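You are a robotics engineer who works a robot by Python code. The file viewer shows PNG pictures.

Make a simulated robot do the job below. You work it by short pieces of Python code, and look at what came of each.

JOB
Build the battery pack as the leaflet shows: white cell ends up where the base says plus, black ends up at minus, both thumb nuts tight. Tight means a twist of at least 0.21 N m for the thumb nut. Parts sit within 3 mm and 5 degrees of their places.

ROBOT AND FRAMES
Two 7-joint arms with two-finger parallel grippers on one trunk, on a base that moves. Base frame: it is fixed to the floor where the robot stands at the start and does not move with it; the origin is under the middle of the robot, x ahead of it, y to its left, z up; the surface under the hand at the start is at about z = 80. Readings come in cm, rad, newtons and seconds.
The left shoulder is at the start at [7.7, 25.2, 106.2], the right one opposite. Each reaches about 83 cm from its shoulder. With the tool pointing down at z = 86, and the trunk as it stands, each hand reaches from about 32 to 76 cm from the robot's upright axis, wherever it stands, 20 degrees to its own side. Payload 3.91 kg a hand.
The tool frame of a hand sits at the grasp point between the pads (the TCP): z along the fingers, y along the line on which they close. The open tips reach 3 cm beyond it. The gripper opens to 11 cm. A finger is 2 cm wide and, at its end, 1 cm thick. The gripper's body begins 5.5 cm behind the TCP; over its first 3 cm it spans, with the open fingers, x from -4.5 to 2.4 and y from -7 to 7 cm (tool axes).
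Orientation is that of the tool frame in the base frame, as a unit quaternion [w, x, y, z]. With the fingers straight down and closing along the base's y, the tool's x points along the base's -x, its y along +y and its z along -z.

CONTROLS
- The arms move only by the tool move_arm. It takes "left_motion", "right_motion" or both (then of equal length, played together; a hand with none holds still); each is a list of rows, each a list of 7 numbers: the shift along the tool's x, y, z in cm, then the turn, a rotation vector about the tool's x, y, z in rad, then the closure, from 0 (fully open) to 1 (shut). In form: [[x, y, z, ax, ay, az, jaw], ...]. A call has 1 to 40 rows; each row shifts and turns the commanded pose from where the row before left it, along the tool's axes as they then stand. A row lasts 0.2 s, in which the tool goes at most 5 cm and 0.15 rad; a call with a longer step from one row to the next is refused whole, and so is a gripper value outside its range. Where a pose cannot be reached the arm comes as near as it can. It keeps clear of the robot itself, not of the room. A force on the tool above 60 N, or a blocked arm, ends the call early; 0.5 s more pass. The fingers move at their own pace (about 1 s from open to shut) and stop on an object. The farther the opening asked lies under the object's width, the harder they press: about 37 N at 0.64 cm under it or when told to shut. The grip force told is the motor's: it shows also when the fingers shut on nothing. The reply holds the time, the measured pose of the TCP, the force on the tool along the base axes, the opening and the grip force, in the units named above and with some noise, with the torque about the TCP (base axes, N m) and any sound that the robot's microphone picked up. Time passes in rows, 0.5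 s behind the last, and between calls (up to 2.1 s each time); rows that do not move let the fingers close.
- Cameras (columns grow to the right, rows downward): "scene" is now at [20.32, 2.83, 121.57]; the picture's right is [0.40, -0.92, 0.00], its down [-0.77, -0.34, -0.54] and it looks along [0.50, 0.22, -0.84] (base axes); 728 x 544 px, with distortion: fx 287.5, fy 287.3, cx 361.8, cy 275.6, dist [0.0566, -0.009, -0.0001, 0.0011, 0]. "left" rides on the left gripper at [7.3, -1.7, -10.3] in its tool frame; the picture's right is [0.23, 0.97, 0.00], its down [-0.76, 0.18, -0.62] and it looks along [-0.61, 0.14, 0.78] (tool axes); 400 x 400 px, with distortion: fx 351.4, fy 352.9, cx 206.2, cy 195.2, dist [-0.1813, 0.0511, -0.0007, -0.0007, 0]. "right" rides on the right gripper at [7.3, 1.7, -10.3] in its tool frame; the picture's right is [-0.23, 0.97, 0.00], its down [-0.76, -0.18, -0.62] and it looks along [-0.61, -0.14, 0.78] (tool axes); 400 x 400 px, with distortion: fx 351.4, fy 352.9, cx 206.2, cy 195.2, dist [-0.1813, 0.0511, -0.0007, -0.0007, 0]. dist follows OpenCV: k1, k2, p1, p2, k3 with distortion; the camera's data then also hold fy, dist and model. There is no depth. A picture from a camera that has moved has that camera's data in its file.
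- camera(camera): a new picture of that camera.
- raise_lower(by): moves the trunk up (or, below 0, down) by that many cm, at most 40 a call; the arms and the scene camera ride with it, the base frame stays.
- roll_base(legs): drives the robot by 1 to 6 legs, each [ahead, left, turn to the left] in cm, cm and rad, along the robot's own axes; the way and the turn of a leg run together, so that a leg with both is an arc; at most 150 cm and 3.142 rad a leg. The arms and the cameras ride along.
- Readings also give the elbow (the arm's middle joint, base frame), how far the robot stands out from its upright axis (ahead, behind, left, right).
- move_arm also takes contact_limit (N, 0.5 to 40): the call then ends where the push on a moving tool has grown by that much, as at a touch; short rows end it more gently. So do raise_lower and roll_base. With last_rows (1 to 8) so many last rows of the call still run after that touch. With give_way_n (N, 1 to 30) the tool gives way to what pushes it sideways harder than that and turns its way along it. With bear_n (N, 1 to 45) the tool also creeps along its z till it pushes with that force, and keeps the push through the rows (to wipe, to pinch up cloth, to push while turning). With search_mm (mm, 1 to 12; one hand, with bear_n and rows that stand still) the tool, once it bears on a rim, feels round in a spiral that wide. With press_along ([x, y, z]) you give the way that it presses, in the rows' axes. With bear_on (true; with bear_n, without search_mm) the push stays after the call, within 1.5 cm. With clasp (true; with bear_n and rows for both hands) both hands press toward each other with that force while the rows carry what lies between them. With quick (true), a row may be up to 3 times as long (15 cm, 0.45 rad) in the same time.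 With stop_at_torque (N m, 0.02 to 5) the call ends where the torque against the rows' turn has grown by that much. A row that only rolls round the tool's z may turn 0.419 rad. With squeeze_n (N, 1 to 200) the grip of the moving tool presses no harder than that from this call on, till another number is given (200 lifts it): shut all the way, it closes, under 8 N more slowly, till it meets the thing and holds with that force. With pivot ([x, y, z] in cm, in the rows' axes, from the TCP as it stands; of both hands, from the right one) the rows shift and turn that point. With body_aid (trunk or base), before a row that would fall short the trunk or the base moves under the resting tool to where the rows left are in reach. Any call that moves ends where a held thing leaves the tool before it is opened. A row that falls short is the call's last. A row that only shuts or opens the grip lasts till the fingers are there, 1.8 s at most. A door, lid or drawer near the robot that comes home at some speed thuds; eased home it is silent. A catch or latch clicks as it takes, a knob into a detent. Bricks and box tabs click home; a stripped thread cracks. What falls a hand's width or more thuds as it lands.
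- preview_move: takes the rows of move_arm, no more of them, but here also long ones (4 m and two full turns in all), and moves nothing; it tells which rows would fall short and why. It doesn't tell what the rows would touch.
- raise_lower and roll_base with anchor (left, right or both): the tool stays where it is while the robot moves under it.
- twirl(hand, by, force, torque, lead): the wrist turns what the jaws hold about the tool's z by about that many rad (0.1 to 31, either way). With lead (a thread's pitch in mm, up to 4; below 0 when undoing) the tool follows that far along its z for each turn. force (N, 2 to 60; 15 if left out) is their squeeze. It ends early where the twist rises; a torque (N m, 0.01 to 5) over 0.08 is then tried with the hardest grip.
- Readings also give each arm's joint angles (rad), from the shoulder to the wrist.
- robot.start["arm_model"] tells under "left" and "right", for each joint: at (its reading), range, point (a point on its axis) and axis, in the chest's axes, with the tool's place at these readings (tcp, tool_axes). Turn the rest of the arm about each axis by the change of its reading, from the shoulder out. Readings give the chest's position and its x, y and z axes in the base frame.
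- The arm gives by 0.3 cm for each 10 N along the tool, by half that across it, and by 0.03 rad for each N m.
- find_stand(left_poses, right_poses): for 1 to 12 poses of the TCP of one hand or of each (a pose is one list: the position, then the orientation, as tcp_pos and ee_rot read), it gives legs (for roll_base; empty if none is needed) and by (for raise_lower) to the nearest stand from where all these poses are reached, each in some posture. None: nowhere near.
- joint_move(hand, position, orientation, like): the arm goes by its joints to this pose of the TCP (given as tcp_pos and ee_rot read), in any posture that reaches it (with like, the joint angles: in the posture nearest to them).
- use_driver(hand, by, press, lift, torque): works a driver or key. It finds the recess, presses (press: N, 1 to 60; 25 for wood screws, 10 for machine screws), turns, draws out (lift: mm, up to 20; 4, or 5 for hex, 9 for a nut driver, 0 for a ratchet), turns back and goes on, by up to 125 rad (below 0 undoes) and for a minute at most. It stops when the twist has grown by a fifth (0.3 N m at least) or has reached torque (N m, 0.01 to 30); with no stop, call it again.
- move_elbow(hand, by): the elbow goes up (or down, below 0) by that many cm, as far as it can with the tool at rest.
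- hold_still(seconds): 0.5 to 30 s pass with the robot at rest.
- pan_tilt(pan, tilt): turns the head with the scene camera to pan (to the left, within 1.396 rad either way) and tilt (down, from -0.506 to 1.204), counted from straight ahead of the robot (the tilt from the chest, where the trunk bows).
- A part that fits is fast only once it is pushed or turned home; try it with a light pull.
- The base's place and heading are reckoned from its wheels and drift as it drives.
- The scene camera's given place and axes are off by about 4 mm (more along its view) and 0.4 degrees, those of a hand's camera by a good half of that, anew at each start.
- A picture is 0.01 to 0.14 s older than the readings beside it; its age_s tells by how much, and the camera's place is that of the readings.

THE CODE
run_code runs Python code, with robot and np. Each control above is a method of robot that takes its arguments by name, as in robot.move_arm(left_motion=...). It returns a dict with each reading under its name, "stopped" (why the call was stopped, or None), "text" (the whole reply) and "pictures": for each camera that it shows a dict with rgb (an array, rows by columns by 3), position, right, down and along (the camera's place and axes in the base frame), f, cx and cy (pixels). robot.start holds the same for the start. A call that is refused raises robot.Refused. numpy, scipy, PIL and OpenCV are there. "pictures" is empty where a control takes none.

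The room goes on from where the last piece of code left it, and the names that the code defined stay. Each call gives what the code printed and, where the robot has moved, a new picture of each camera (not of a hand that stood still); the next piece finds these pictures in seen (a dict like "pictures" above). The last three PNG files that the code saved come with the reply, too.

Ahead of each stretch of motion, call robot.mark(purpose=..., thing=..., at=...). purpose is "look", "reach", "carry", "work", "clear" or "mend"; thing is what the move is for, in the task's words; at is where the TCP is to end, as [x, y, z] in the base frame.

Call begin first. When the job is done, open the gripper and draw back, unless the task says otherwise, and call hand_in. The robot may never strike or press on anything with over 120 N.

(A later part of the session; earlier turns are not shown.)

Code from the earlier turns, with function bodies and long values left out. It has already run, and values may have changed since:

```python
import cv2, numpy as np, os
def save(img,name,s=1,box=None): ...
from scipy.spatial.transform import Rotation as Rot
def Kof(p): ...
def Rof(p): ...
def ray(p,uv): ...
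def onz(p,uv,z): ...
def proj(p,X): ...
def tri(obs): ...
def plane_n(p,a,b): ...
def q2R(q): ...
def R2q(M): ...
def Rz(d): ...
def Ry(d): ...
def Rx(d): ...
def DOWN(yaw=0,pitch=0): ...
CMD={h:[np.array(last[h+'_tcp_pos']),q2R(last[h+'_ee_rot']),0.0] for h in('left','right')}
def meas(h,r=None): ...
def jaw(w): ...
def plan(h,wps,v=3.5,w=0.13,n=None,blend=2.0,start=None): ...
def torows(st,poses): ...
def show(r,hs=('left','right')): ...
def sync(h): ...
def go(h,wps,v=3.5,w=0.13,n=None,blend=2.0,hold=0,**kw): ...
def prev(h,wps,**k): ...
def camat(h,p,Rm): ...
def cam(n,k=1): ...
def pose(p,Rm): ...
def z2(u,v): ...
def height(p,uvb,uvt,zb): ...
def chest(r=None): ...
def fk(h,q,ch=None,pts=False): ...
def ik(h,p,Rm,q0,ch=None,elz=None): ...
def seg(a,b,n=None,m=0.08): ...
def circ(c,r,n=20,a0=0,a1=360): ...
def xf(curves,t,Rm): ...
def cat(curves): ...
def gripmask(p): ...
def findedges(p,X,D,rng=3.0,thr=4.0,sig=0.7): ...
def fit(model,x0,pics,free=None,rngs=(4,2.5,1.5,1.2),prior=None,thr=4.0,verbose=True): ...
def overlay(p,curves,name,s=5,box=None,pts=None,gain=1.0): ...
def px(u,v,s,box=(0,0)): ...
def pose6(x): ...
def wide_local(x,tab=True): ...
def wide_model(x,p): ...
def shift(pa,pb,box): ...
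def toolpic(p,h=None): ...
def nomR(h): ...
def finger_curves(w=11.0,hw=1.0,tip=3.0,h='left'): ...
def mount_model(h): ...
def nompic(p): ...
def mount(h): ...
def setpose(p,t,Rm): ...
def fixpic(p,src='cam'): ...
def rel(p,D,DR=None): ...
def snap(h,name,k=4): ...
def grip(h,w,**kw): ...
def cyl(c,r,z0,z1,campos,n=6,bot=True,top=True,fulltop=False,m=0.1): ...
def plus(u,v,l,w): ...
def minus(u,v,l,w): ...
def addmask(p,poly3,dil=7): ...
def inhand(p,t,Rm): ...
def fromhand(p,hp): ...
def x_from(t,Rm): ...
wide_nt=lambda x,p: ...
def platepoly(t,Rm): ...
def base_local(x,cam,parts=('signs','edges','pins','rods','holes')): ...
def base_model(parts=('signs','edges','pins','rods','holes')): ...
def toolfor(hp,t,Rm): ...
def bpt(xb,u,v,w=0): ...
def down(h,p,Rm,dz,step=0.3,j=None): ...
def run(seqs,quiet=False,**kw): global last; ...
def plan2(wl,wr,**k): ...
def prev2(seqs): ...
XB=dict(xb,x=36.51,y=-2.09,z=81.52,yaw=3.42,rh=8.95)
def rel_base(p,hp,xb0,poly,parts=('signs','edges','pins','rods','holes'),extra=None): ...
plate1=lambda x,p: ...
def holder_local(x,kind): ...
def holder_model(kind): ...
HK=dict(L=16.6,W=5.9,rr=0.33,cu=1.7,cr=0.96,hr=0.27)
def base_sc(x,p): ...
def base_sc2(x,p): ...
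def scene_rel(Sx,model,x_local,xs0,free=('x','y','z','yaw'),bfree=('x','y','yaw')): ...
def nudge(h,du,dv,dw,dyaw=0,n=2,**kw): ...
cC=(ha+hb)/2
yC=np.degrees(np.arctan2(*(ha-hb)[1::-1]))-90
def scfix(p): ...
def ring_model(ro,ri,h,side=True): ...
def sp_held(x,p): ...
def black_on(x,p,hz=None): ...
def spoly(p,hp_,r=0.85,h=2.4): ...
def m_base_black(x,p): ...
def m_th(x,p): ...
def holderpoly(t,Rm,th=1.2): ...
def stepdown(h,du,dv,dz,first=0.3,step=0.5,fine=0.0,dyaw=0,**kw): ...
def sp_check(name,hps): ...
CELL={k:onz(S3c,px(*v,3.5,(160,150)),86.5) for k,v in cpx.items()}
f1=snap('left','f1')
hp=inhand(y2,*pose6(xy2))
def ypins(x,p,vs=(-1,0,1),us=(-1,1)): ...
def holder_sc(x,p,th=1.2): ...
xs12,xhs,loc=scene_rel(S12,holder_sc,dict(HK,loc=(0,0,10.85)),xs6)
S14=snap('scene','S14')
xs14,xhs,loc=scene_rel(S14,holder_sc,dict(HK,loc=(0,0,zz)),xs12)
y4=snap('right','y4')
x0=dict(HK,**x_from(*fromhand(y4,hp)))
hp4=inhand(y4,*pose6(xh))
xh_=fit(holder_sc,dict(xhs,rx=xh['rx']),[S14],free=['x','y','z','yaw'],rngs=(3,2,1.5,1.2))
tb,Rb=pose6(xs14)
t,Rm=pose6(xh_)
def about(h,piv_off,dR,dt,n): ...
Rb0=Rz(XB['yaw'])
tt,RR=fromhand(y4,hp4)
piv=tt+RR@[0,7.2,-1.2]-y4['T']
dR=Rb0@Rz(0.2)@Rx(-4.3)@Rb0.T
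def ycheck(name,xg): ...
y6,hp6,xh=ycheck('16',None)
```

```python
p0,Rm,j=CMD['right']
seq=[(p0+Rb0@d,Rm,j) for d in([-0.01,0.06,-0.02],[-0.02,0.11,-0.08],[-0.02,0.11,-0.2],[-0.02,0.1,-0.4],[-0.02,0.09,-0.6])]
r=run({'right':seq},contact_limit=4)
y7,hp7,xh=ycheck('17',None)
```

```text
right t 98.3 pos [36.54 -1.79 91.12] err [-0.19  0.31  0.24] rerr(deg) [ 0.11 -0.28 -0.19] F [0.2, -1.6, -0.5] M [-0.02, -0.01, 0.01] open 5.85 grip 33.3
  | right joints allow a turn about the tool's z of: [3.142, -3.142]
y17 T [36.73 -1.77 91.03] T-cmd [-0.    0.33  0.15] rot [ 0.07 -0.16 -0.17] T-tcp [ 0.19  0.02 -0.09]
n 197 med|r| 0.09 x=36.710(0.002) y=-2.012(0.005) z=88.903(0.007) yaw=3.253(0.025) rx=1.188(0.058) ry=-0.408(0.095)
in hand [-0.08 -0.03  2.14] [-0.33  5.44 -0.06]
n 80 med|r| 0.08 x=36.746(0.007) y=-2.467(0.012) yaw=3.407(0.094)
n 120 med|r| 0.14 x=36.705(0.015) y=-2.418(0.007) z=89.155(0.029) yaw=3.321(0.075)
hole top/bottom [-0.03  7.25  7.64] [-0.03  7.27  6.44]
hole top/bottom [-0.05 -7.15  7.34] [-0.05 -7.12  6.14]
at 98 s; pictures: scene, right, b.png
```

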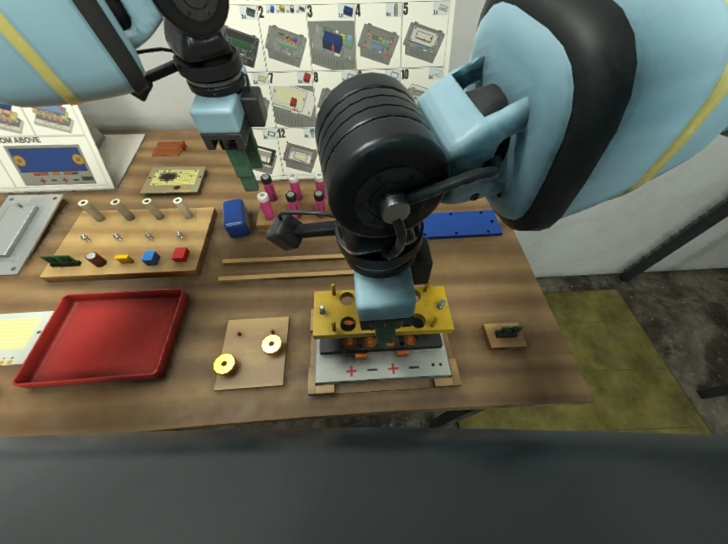

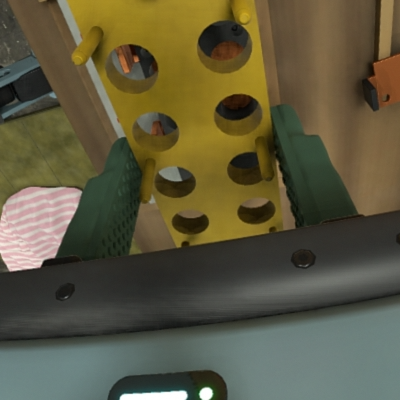

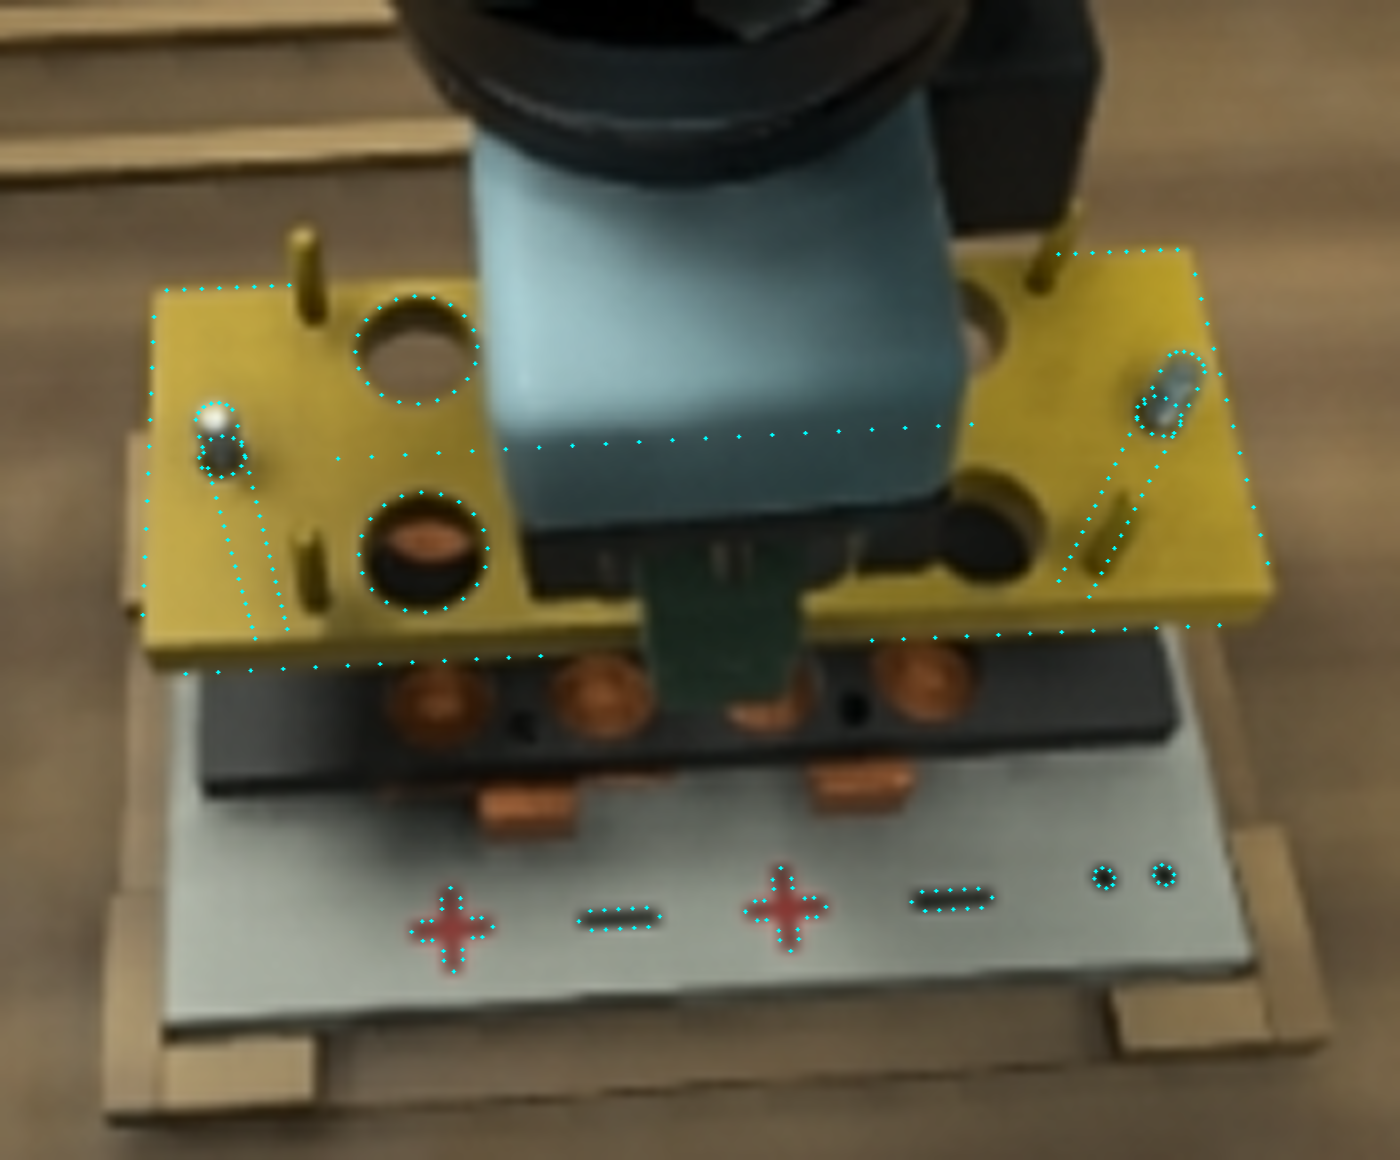

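```python
robot.mark(purpose='carry',thing='yellow cell holder',at=list(bpt(XB,0,0,7.15)))
tt,RR=fromhand(y7,hp7); piv=tt+RR@[0,0,-0.6]-y7['T']
seq=about('right',piv,Rb0@Rx(-1.15)@Rb0.T,Rb0@[0.03,-0.05,-1.2],3)
seq+=down('right',seq[-1][0],seq[-1][1],0.8,0.4); seq+=down('right',seq[-1][0],seq[-1][1],0.8,0.2)
r=run({'right':seq},contact_limit=7)
y8,hp8,xh=ycheck('18',None)
```

```text
right t 100.8 pos [36.7  -1.89 88.71] err [-0.06  0.21  0.64] rerr(deg) [ 0.04 -0.17 -0.19] F [0.2, 0.1, 1.3] M [-0.01, 0.01, 0.0] open 5.85 grip 33.8
STOPPED: stopped in row 9 (right hand): the force on the tool changed by as much as was asked; the commanded pose now lies on the row's line, as far along as the tool got
  | right joints allow a turn about the tool's z of: [2.967, -3.142] / stopped in row 9 (right hand): the force on the tool changed by as much as was asked; the commanded pose now lies on the row's line, as far along as the tool got
y18 T [36.75 -1.64 88.82] T-cmd [-0.01  0.46  0.36] rot [ 0.21 -0.17 -0.23] T-tcp [0.05 0.25 0.11]
n 198 med|r| 0.12 x=36.733(0.002) y=-1.930(0.005) z=86.686(0.008) yaw=3.221(0.030) rx=0.049(0.064) ry=-0.385(0.097)
in hand [-0.09 -0.04  2.15] [-0.28  5.32 -0.08]
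n 80 med|r| 0.08 x=36.741(0.007) y=-2.459(0.012) yaw=3.407(0.093)
n 119 med|r| 0.12 x=36.717(0.016) y=-2.395(0.008) z=86.776(0.033) yaw=3.351(0.065)
hole top/bottom [-0.01  7.26  5.12] [-0.01  7.27  3.92]
hole top/bottom [-0.03 -7.14  5.1 ] [-0.03 -7.13  3.9 ]
at 101 s; pictures: scene, right, b.png
```

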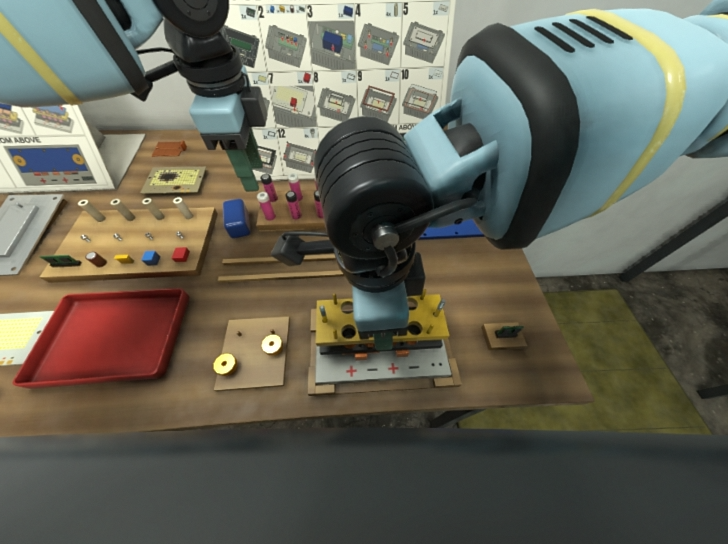

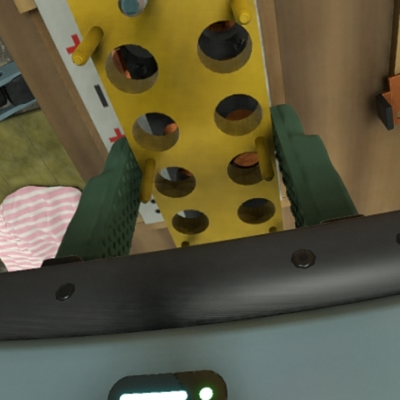

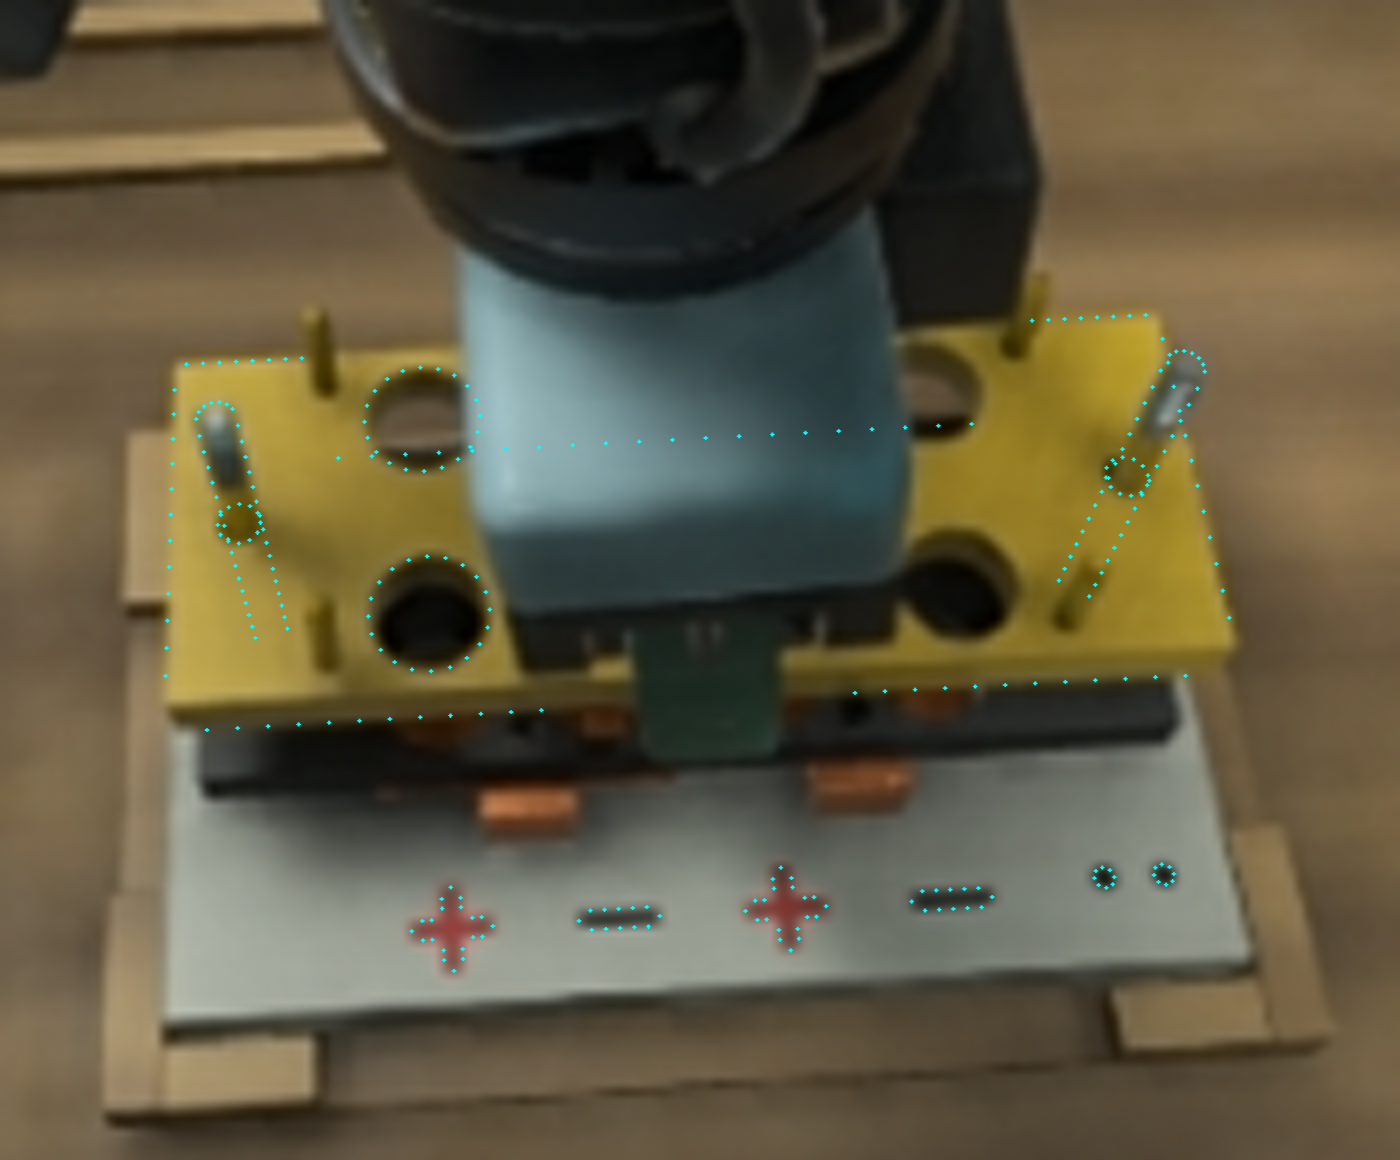

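```python
def cell_curves(c,p,kind,x,zr):
    cam_=np.array(p['position']); c=np.array(c,float); a=np.degrees(np.arctan2(*(cam_-c)[1::-1]))
    o=[circ(c,x['bw'] if kind=='W' else x['bb'],18)]
    o+=cyl(c[:2],x['R'],zr+0.2,c[2]-1.0,cam_,n=10,bot=False,top=False)
    o+=[circ(c-[0,0,x['dr']],x['Rc'],12,a+95,a+265),circ(c-[0,0,x['cap']],x['Rc'],8,a-60,a+60),circ([c[0],c[1],zr],x['Rh'],8,a-60,a+60)]
    return o
GRID={'FW1':(0,0),'FB2':(0,1),'FB3':(0,2),'FW4':(0,3),'RB1':(1,0),'RW2':(1,1),'RW3':(1,2),'RB4':(1,3)}
def rack_model(names):
    def m(x,p):
        o=[]
        for n in names: o+=cell_curves((x[n+'x'],x[n+'y'],x['z']),p,n[1],x,x['z']-x['hr'])
        return o
    return m
names=['FW1','FB2','RB1']
x0=dict(z=86.4,hr=4.9,R=0.9,Rc=0.92,Rh=0.93,dr=0.15,cap=0.9,bw=0.37,bb=0.62)
for n,uv in zip(names,[(586,415),(510,708),(931,499)]):
    X=onz(f1,px(*uv,4,(60,0)),86.4); x0[n+'x'],x0[n+'y']=X[:2]; print(n,X)
xr=fit(rack_model(names),x0,[f1],free=[k for k in x0 if k!='z'],rngs=(4,2.5,1.5,1.2))
overlay(f1,rack_model(names)(xr,f1),'a.png')
print(np.hypot(xr['FW1x']-xr['FB2x'],xr['FW1y']-xr['FB2y']),np.hypot(xr['FW1x']-xr['RB1x'],xr['FW1y']-xr['RB1y']))
save(f1['rgb'],'b.png',12,(170,45,320,150))
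```

```text
FW1 [59.55 17.36 86.4 ]
FB2 [59.84 12.57 86.4 ]
RB1 [64.37 17.64 86.4 ]
n 182 med|r| 0.14 hr=5.058(0.058) R=0.943(0.004) Rc=0.905(0.009) Rh=1.044(0.020) dr=0.127(0.023) cap=1.058(0.024) bw=0.378(0.008) bb=0.613(0.004) FW1x=59.557(0.005) FW1y=17.331(0.007) FB2x=59.842(0.005) FB2y=12.525(0.007) RB1x=64.379(0.005) RB1y=17.631(0.006)
4.814147817973066 4.831113841609097
at 101 s; pictures: a.png, b.png
```

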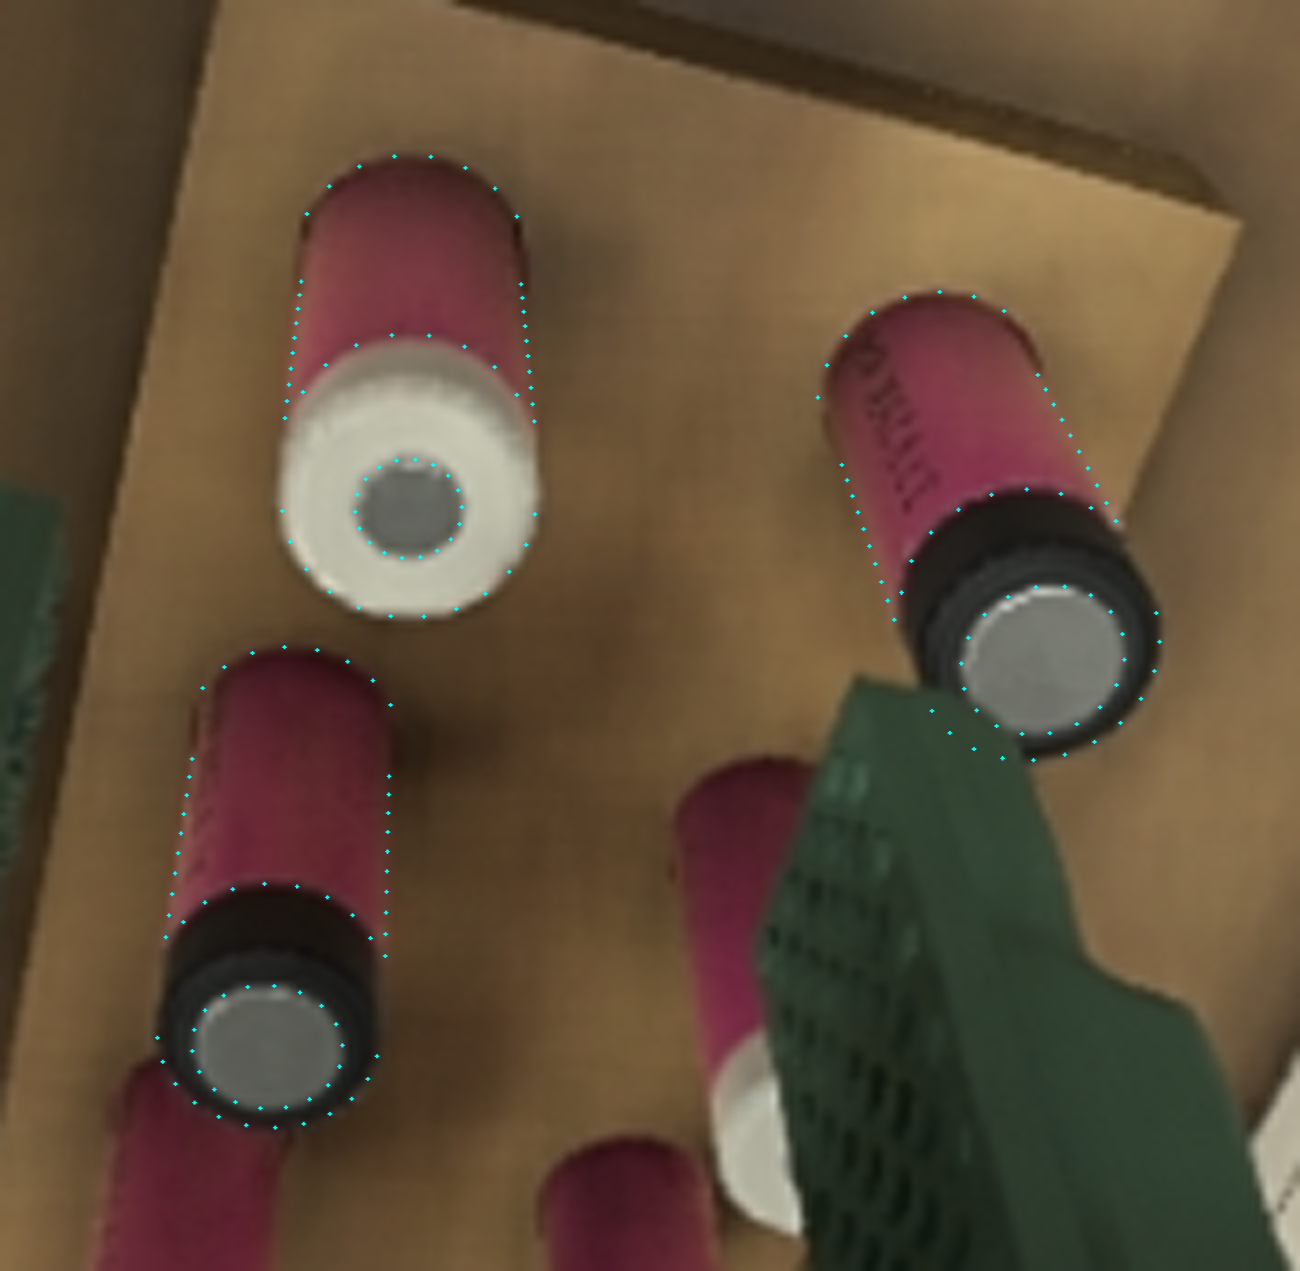

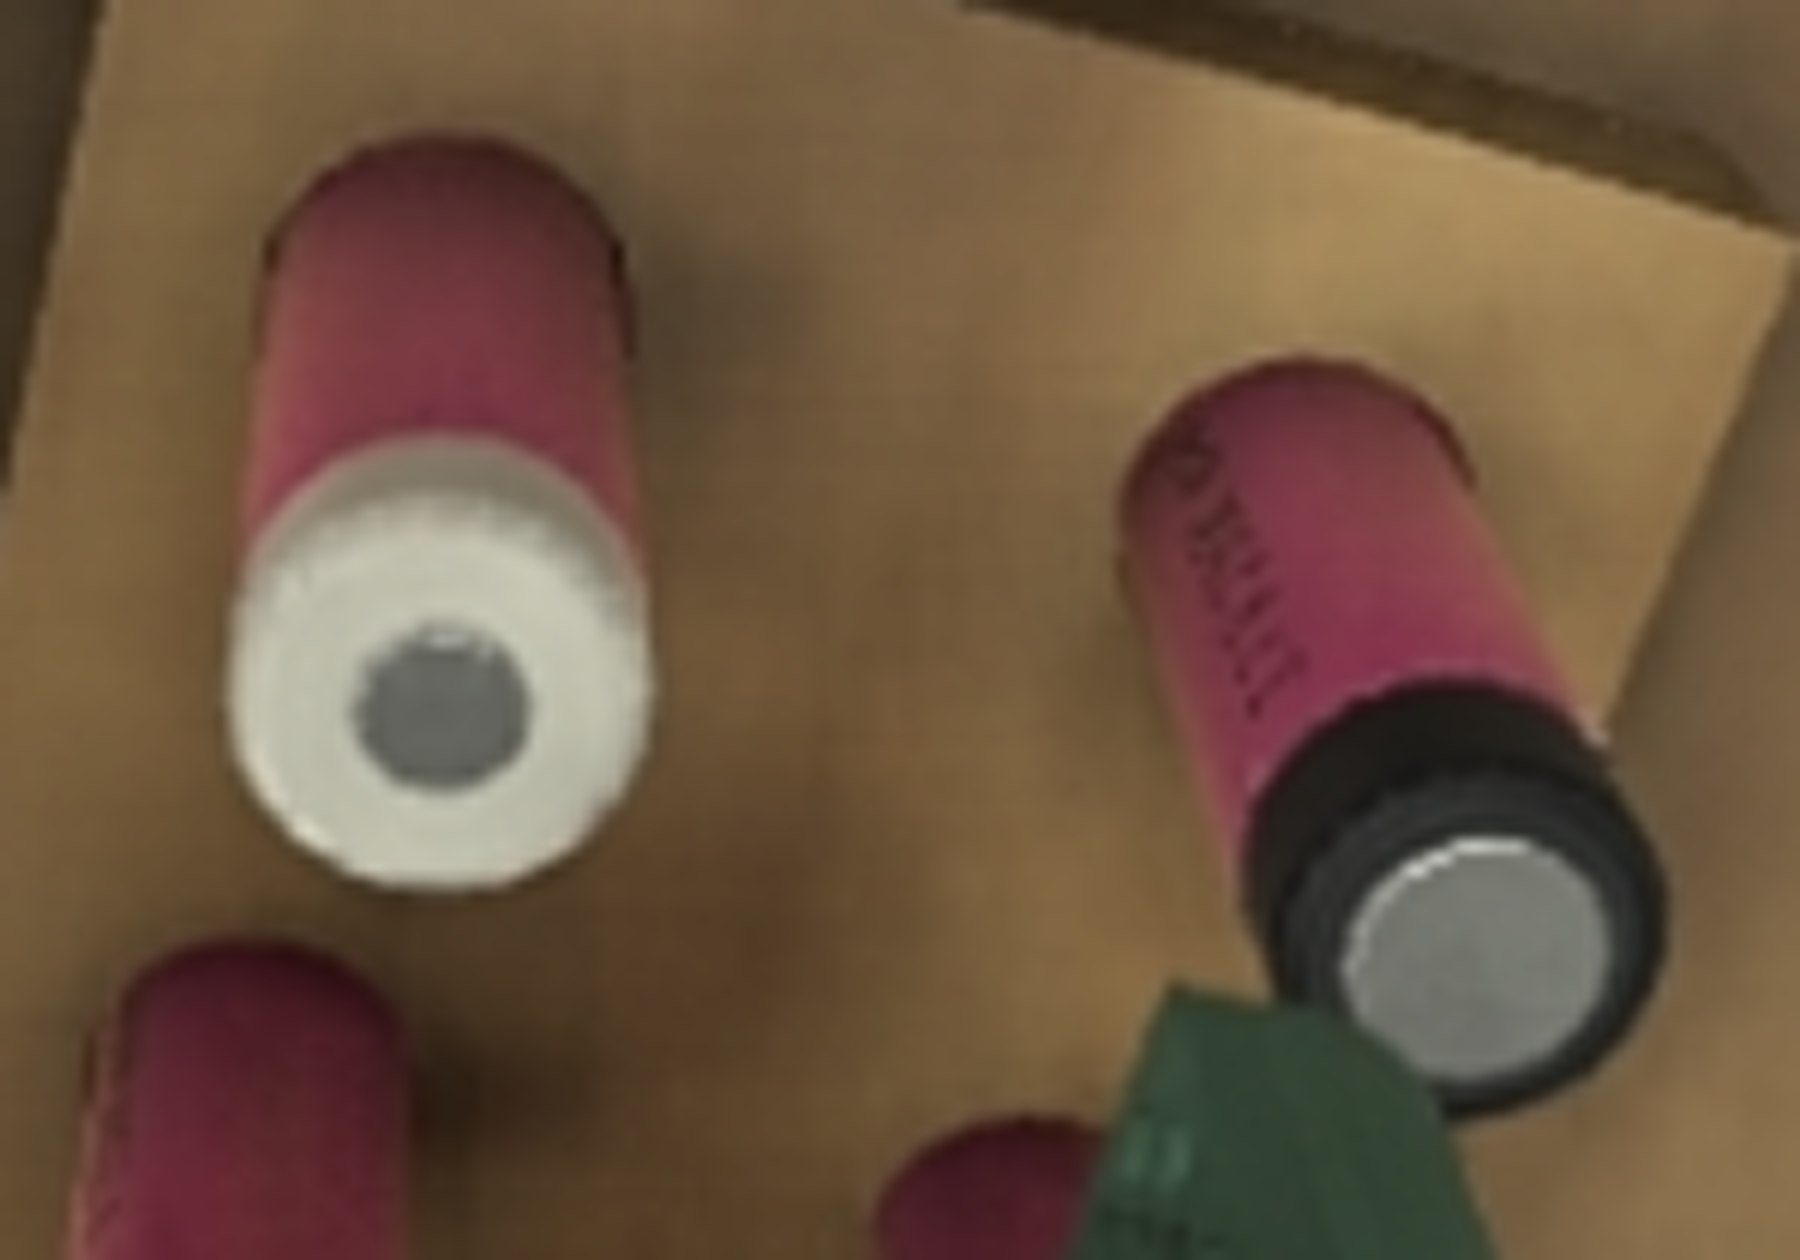

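```python
YAWC=-86.6
def cell_top(x,p,kind):
    cam_=np.array(p['position']); c=np.array([x['x'],x['y'],x['z']]); a=np.degrees(np.arctan2(*(cam_-c)[1::-1]))
    return [circ(c-[0,0,0.02],0.378 if kind=='W' else 0.613,18),circ(c-[0,0,0.127],0.905,14,a+95,a+265),circ(c-[0,0,1.05],0.905,8,a-60,a+60)]
ZC=86.46
def findcell(p,name):
    x=dict(x=CELL[name][0],y=CELL[name][1],z=ZC)
    return fit(lambda x,p:cell_top(x,p,name[1]),x,[p],free=['x','y'],rngs=(6,3,2,1.2))
xc_=findcell(f1,'FW1')
Rk=Rz(3.5)
for n,(i,k) in GRID.items(): CELL[n]=np.array([xc_['x'],xc_['y'],ZC])+Rk@[4.8*i,-4.8*k,0]
g=np.array([xc_['x'],xc_['y'],ZC+1.75]); gp,gR=rel(f1,g,DOWN(YAWC))
robot.mark(purpose='reach',thing='cell, white end up',at=list(g))
p0,Rm,j=CMD['right']
sr=[(p0,Rm,jaw(7.2))]*2+plan('right',[(p0+[0,0,8.5],),((50,-15,97),DOWN(yC-90)),((cC[0],-19,95),DOWN(yC-90),jaw(8))],start=(p0,Rm,jaw(7.2)),v=3.8,blend=4)
sl=plan('left',[(gp+[0,0,2],gR,jaw(3.0)),(gp,gR,jaw(2.8))],v=1.6)+[(gp,gR,jaw(0.9))]*2
sl=[tuple(CMD['left'])]*(len(sr)-len(sl))+sl
seqs={'left':sl,'right':sr}; prev2(seqs)
r=run(seqs)
f2=snap('left','f2'); S19=snap('scene','S19')
xt=fit(lambda x,p:cell_top(x,p,'W'),dict(x=f2['T'][0],y=f2['T'][1],z=f2['T'][2]-1.75),[f2],rngs=(6,3,2,1.2))
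print('top in hand',f2['TR'].T@(np.array([xt['x'],xt['y'],xt['z']])-f2['T']),'by rack',f2['T'][2]-ZC)
overlay(f2,cell_top(xt,f2,'W'),'a.png',5,(110,30,350,240))
xs19,xy19,loc=scene_rel(S19,holder_sc,dict(HK,loc=(0,0,5.05)),xs12)
```

```text
n 40 med|r| 0.16 x=59.557(0.006) y=17.354(0.006)
14 every row is in reach
left t 104.5 pos [59.52 17.36 88.45] err [-0.02  0.12  0.05] rerr(deg) [-0.06 -0.31  0.45] F [0.2, -1.6, 1.5] M [-0.04, -0.03, -0.01] open 1.72 grip 26.0
right t 104.5 pos [ 58.59 -18.74  95.1 ] err [-0.33  0.26  0.1 ] rerr(deg) [ 0.   -0.16 -0.02] F [-0.3, -0.3, 0.4] M [0.0, 0.03, 0.01] open 7.96 grip 0.0
  | left joints allow a turn about the tool's z of: [2.269, -3.665] / right joints allow a turn about the tool's z of: [3.84, -2.269]
f2 T [59.57 17.54 88.49] T-cmd [0.03 0.31 0.09] rot [-0.12 -0.37  0.51] T-tcp [0.05 0.18 0.04]
n 31 med|r| 0.18 x=59.673(0.013) y=17.365(0.031) z=86.396(0.057)
top in hand [-0.18  0.08  2.09] by rack 2.027360994177556
n 80 med|r| 0.06 x=36.743(0.007) y=-2.461(0.011) yaw=3.407(0.091)
n 122 med|r| 0.15 x=36.729(0.017) y=-2.393(0.008) z=86.771(0.035) yaw=3.364(0.070)
scene: part in base frame [-0.01  0.07  5.11] dyaw -0.04
at 105 s; pictures: scene, right, left, a.png
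```

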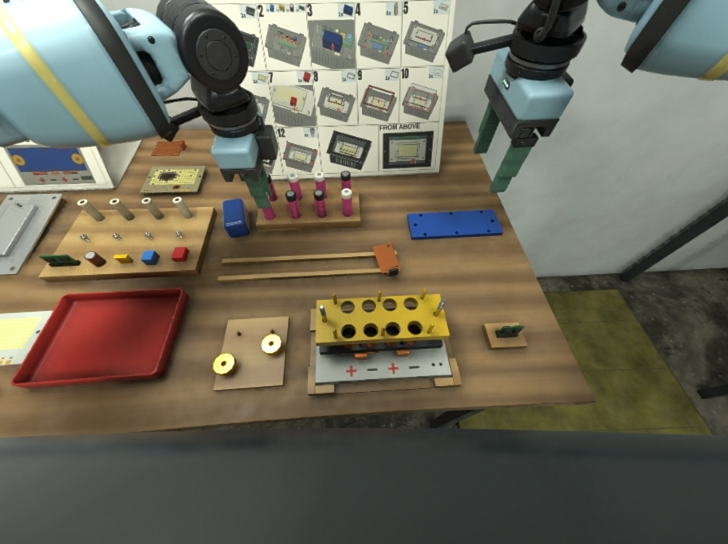

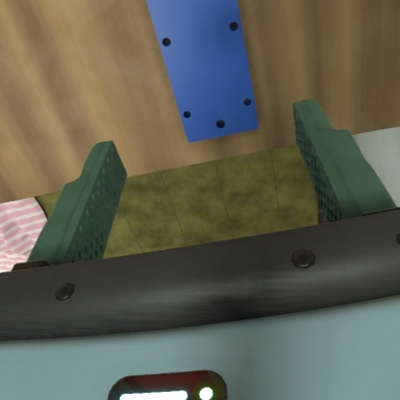

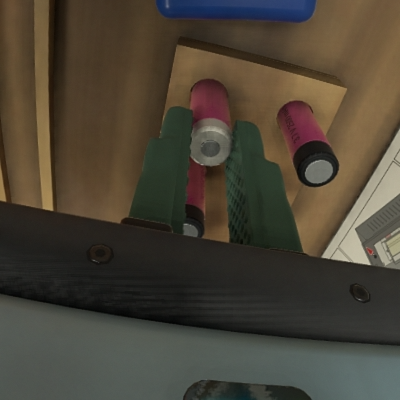

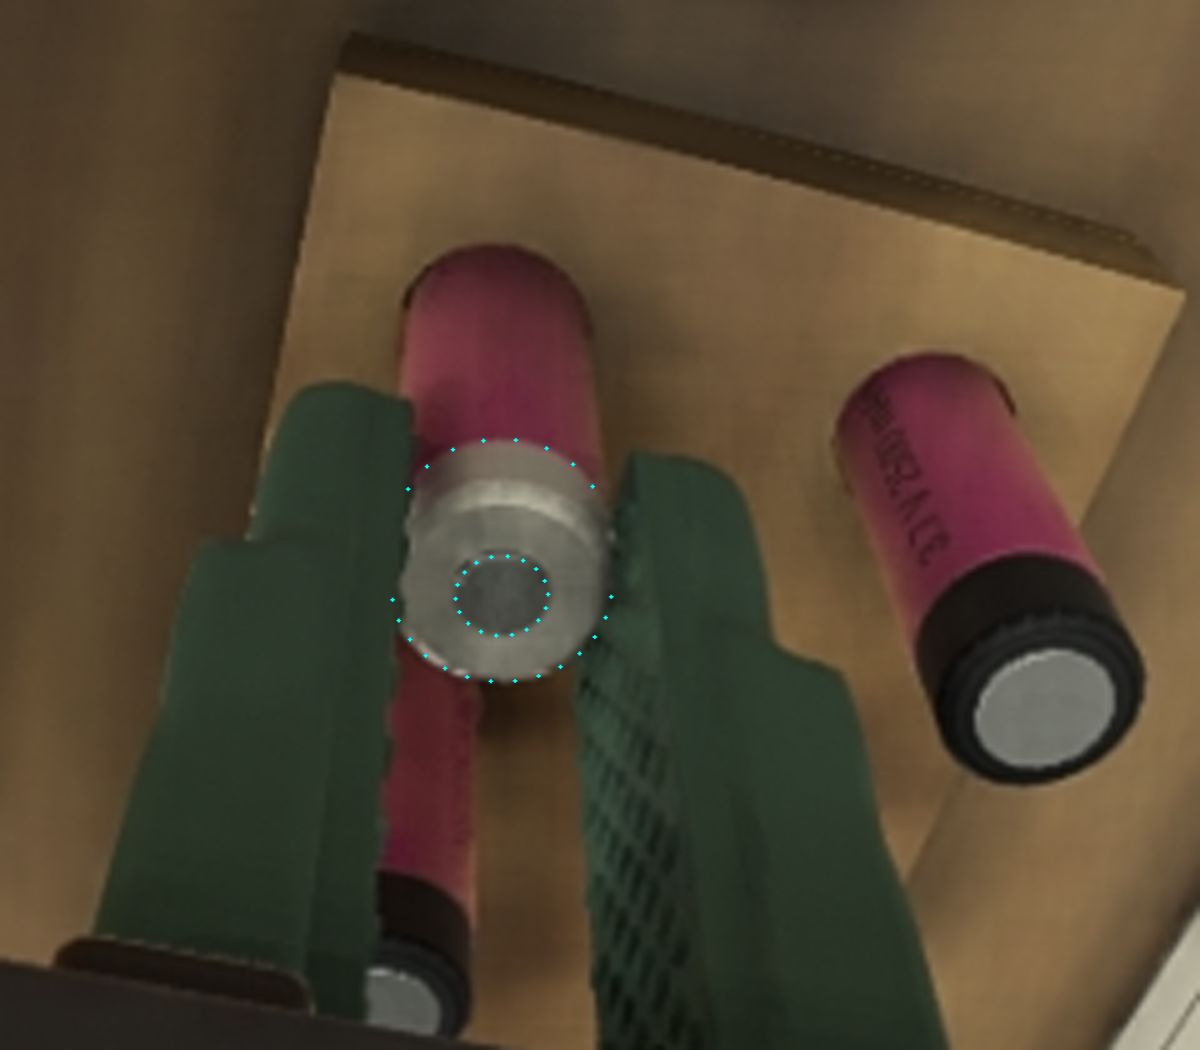

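```python
def rack_z(p,names):
    def m(x,p):
        o=[]
        for n in names:
            c=np.array([x['x'],x['y'],x['z']])+Rz(x['yaw'])@[4.8*GRID[n][0],-4.8*GRID[n][1],0]
            o+=cell_top(dict(x=c[0],y=c[1],z=c[2]),p,n[1])
        return o
    x0=dict(x=CELL['FW1'][0],y=CELL['FW1'][1],z=ZC,yaw=3.5)
    return fit(m,x0,[p],rngs=(6,3,2,1.2),prior=dict(yaw=0.3))
xz=rack_z(f2,['RB1','FB2']); print(f2['T'][2]-xz['z']); xz=rack_z(f1,['FW1','RB1','FB2'])
XY=dict(HK,x=36.56,y=-1.98,z=81.55+5.08,yaw=3.4)
def carry_cell(u,v,hz,top_h,via=None):
    """top_h: cell top in the tool frame"""
    D=bpt(XY,u,v,hz+6.5)-DOWN(YAWC)@top_h; off=np.array([0.0,0.15,0])
    robot.mark(purpose='carry',thing='cell',at=list(D-[0,0,hz+4.85]))
    p0=CMD['left'][0]; H=np.array([D[0],D[1],99.3])-off
    up=p0+[0,0,6.5 if via is None else via]
    mid=H+(np.array([p0[0],p0[1],99.3])-H)*min(1,9/np.linalg.norm(p0[:2]-H[:2]))
    wps=[(up,),(mid,DOWN(YAWC)),(H,),(D-off,)]
    s=plan('left',wps,v=3.6,blend=2.6)
    return run({'left':s})
r=carry_cell(-1.7,-1.4,1.0,np.array([-0.15,0.05,2.05]))
g1=snap('left','g1'); save(g1['rgb'],'a.png',5,(90,0,350,240))
```

```text
n 48 med|r| 0.15 x=59.549(0.017) y=17.570(0.028) z=86.697(0.030) yaw=3.514(0.191)
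1.7900910006019473
n 112 med|r| 0.14 x=59.552(0.006) y=17.369(0.010) z=86.486(0.019) yaw=3.429(0.062)
left t 107.8 pos [34.81 -3.58 96.45] err [-0.08 -0.1   0.27] rerr(deg) [-0.08  0.08  0.16] F [0.6, 0.1, -0.6] M [0.02, -0.02, 0.02] open 1.72 grip 26.5
  | left joints allow a turn about the tool's z of: [3.316, -2.793]
g1 T [34.9  -3.53 96.2 ] T-cmd [ 0.02 -0.05  0.02] rot [-0.04 -0.02  0.42] T-tcp [ 0.09  0.05 -0.25]
at 108 s; pictures: scene, left, a.png
```

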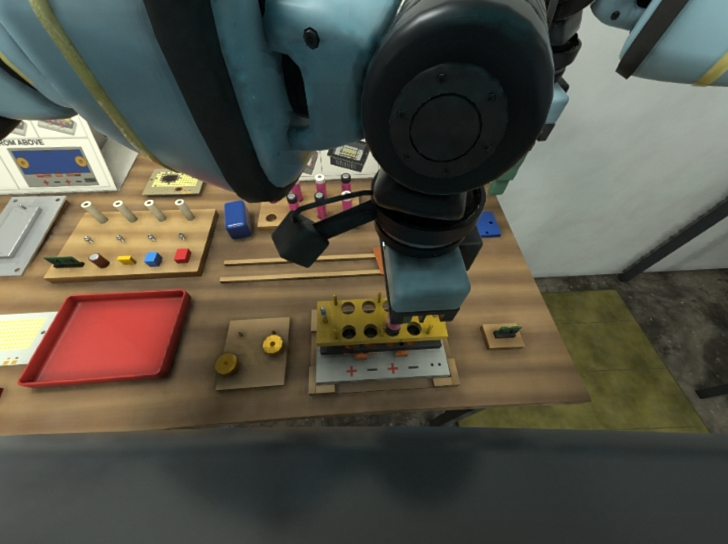

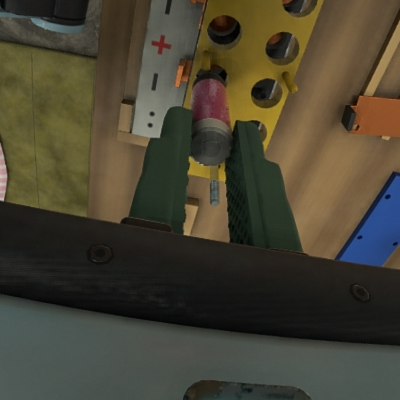

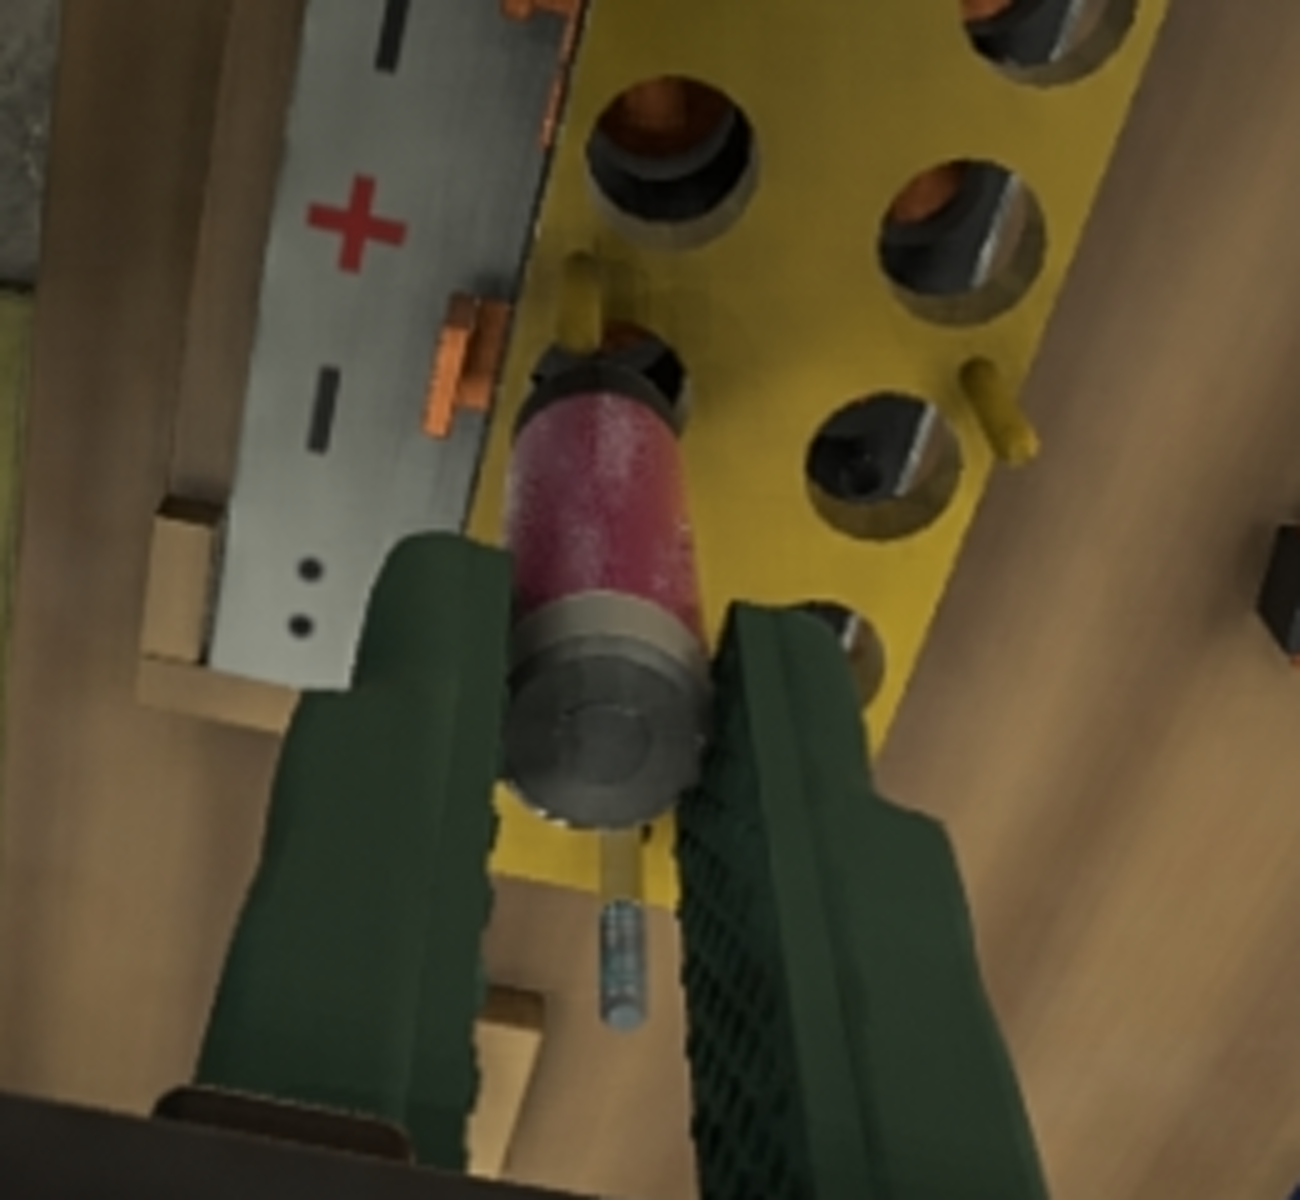

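```python
RK=dict(x=xz['x'],y=xz['y'],z=xz['z'],yaw=xz['yaw'],hr=5.05)
tR,RR=pose6(RK)
for uv in[(491,113),(1040,262),(340,905)]: print(RR.T@(onz(f1,px(*uv,4,(60,0)),RK['z']-5.05)-tR))
def rack_full(cells,holes=()):
    def m(x,p):
        t,Rm=pose6(x); o=[]; w=-x['hr']
        for n in cells:
            c=t+Rm@[4.8*GRID[n][0],-4.8*GRID[n][1],0]; o+=cell_top(dict(x=c[0],y=c[1],z=c[2]),p,n[1])
        e=[seg((x['e0'],x['el'],w),(x['e1'],x['el'],w),24),seg((x['e0'],x['el'],w),(x['e0'],-14.4-x['el'],w),60,0.02),seg((x['e1'],x['el'],w),(x['e1'],-14.4-x['el'],w),60,0.02),seg((x['e0'],-14.4-x['el'],w),(x['e1'],-14.4-x['el'],w),24)]
        e+=[circ((4.8*GRID[n][0],-4.8*GRID[n][1],w),x['Rh'],24) for n in holes]
        return o+xf(e,t,Rm)
    return m
RK.update(e0=-2.0,e1=6.8,el=2.0,Rh=0.955)
RK=fit(rack_full(['FW1','RB1','FB2']),RK,[f1],free=['x','y','z','yaw','e0','e1','el'],rngs=(5,3,2,1.2))
xz2=fit(rack_full(['RB1','FB2']),RK,[f2],free=['x','y','z','yaw'],rngs=(6,3,2,1.2)); print('top z in hand',f2['T'][2]-xz2['z'])
overlay(f2,rack_full(['RB1','FB2'])(xz2,f2),'b.png',5,(110,30,360,240))
CAP=1.05
def cell_held(x,p,kind,Ttop=None):
    T,TR=p['T'],p['TR']; cam_=TR.T@(p['position']-T)
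    top=np.array([x['tx'],x['ty'],x['tz']]); bot=np.array([x['bx'],x['by'],x['tz']+6.5]); at=lambda d:top+(bot-top)*d/6.5
    def arc(d,r,near,half,n):
        c=at(d); a=np.degrees(np.arctan2(*(cam_-c)[1::-1]))+(0 if near else 180); return circ(c,r,n,a-half,a+half)
    o=[arc(0.127,0.905,False,60,10),arc(CAP,0.905,True,55,10),arc(6.5-CAP,0.905,True,65,14)]
    if kind=='B': o+=[circ(at(0.02),0.613,18)]
    for s in(-1,1):
        A,B=at(2.2),at(5.3); a=np.arctan2(*(cam_-at(4))[1::-1])+s*np.arccos(0.9/np.linalg.norm((cam_-at(4))[:2])); e=x['R']*np.array([np.cos(a),np.sin(a),0]); o.append(seg(A+e,B+e,10))
    return xf(o,T,TR)
def cellpoly(p,ch):
    c=[np.array([ch['tx'],ch['ty'],ch['tz']]),np.array([ch['bx'],ch['by'],ch['tz']+6.5])]
    return np.vstack([circ(k,0.93,12)[0] for k in c])@p['TR'].T+p['T']
tz=f2['T'][2]-xz2['z']
ch=fit(lambda x,p:cell_held(x,p,'W'),dict(tx=0,ty=0.03,tz=tz,bx=0,by=0.03,R=0.9),[g1],free=['tx','ty','bx','by','R'],rngs=(5,3,2,1.2))
q=addmask(g1,cellpoly(g1,ch))
xyg=fit(holder_model('yellow'),XY,[q],free=['x','y','z','yaw'],rngs=(5,3,2,1.2))
def cell_loc(p,ch,xyg):
    t,Rm=pose6(xyg)
    return [Rm.T@(p['T']+p['TR']@np.array(c)-t) for c in((ch['tx'],ch['ty'],ch['tz']),(ch['bx'],ch['by'],ch['tz']+6.5))]
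print(cell_loc(g1,ch,xyg))
overlay(q,holder_model('yellow')(xyg,q)+cell_held(ch,g1,'W'),'a.png',6,(130,0,340,210))
```

```text
[-2.06  2.32 -5.05]
[ 6.89  2.31 -5.05]
[ -2.02 -14.31  -5.05]
n 207 med|r| 0.10 x=59.552(0.006) y=17.369(0.010) z=86.486(0.019) yaw=3.444(0.031) e0=-2.111(0.007) e1=6.888(0.009) el=2.335(0.008)
n 101 med|r| 0.10 x=59.559(0.004) y=17.546(0.005) z=86.669(0.009) yaw=3.535(0.063)
top z in hand 1.8179744280060959
n 39 med|r| 0.18 tx=-0.003(0.014) ty=0.115(0.017) bx=0.031(0.009) by=-0.038(0.011) R=0.882(0.008)
n 120 med|r| 0.12 x=36.667(0.006) y=-2.035(0.006) z=86.493(0.020) yaw=3.351(0.056)
[array([-1.73, -1.39,  7.89]), array([-1.88, -1.36,  1.39])]
at 108 s; pictures: b.png, a.png
```

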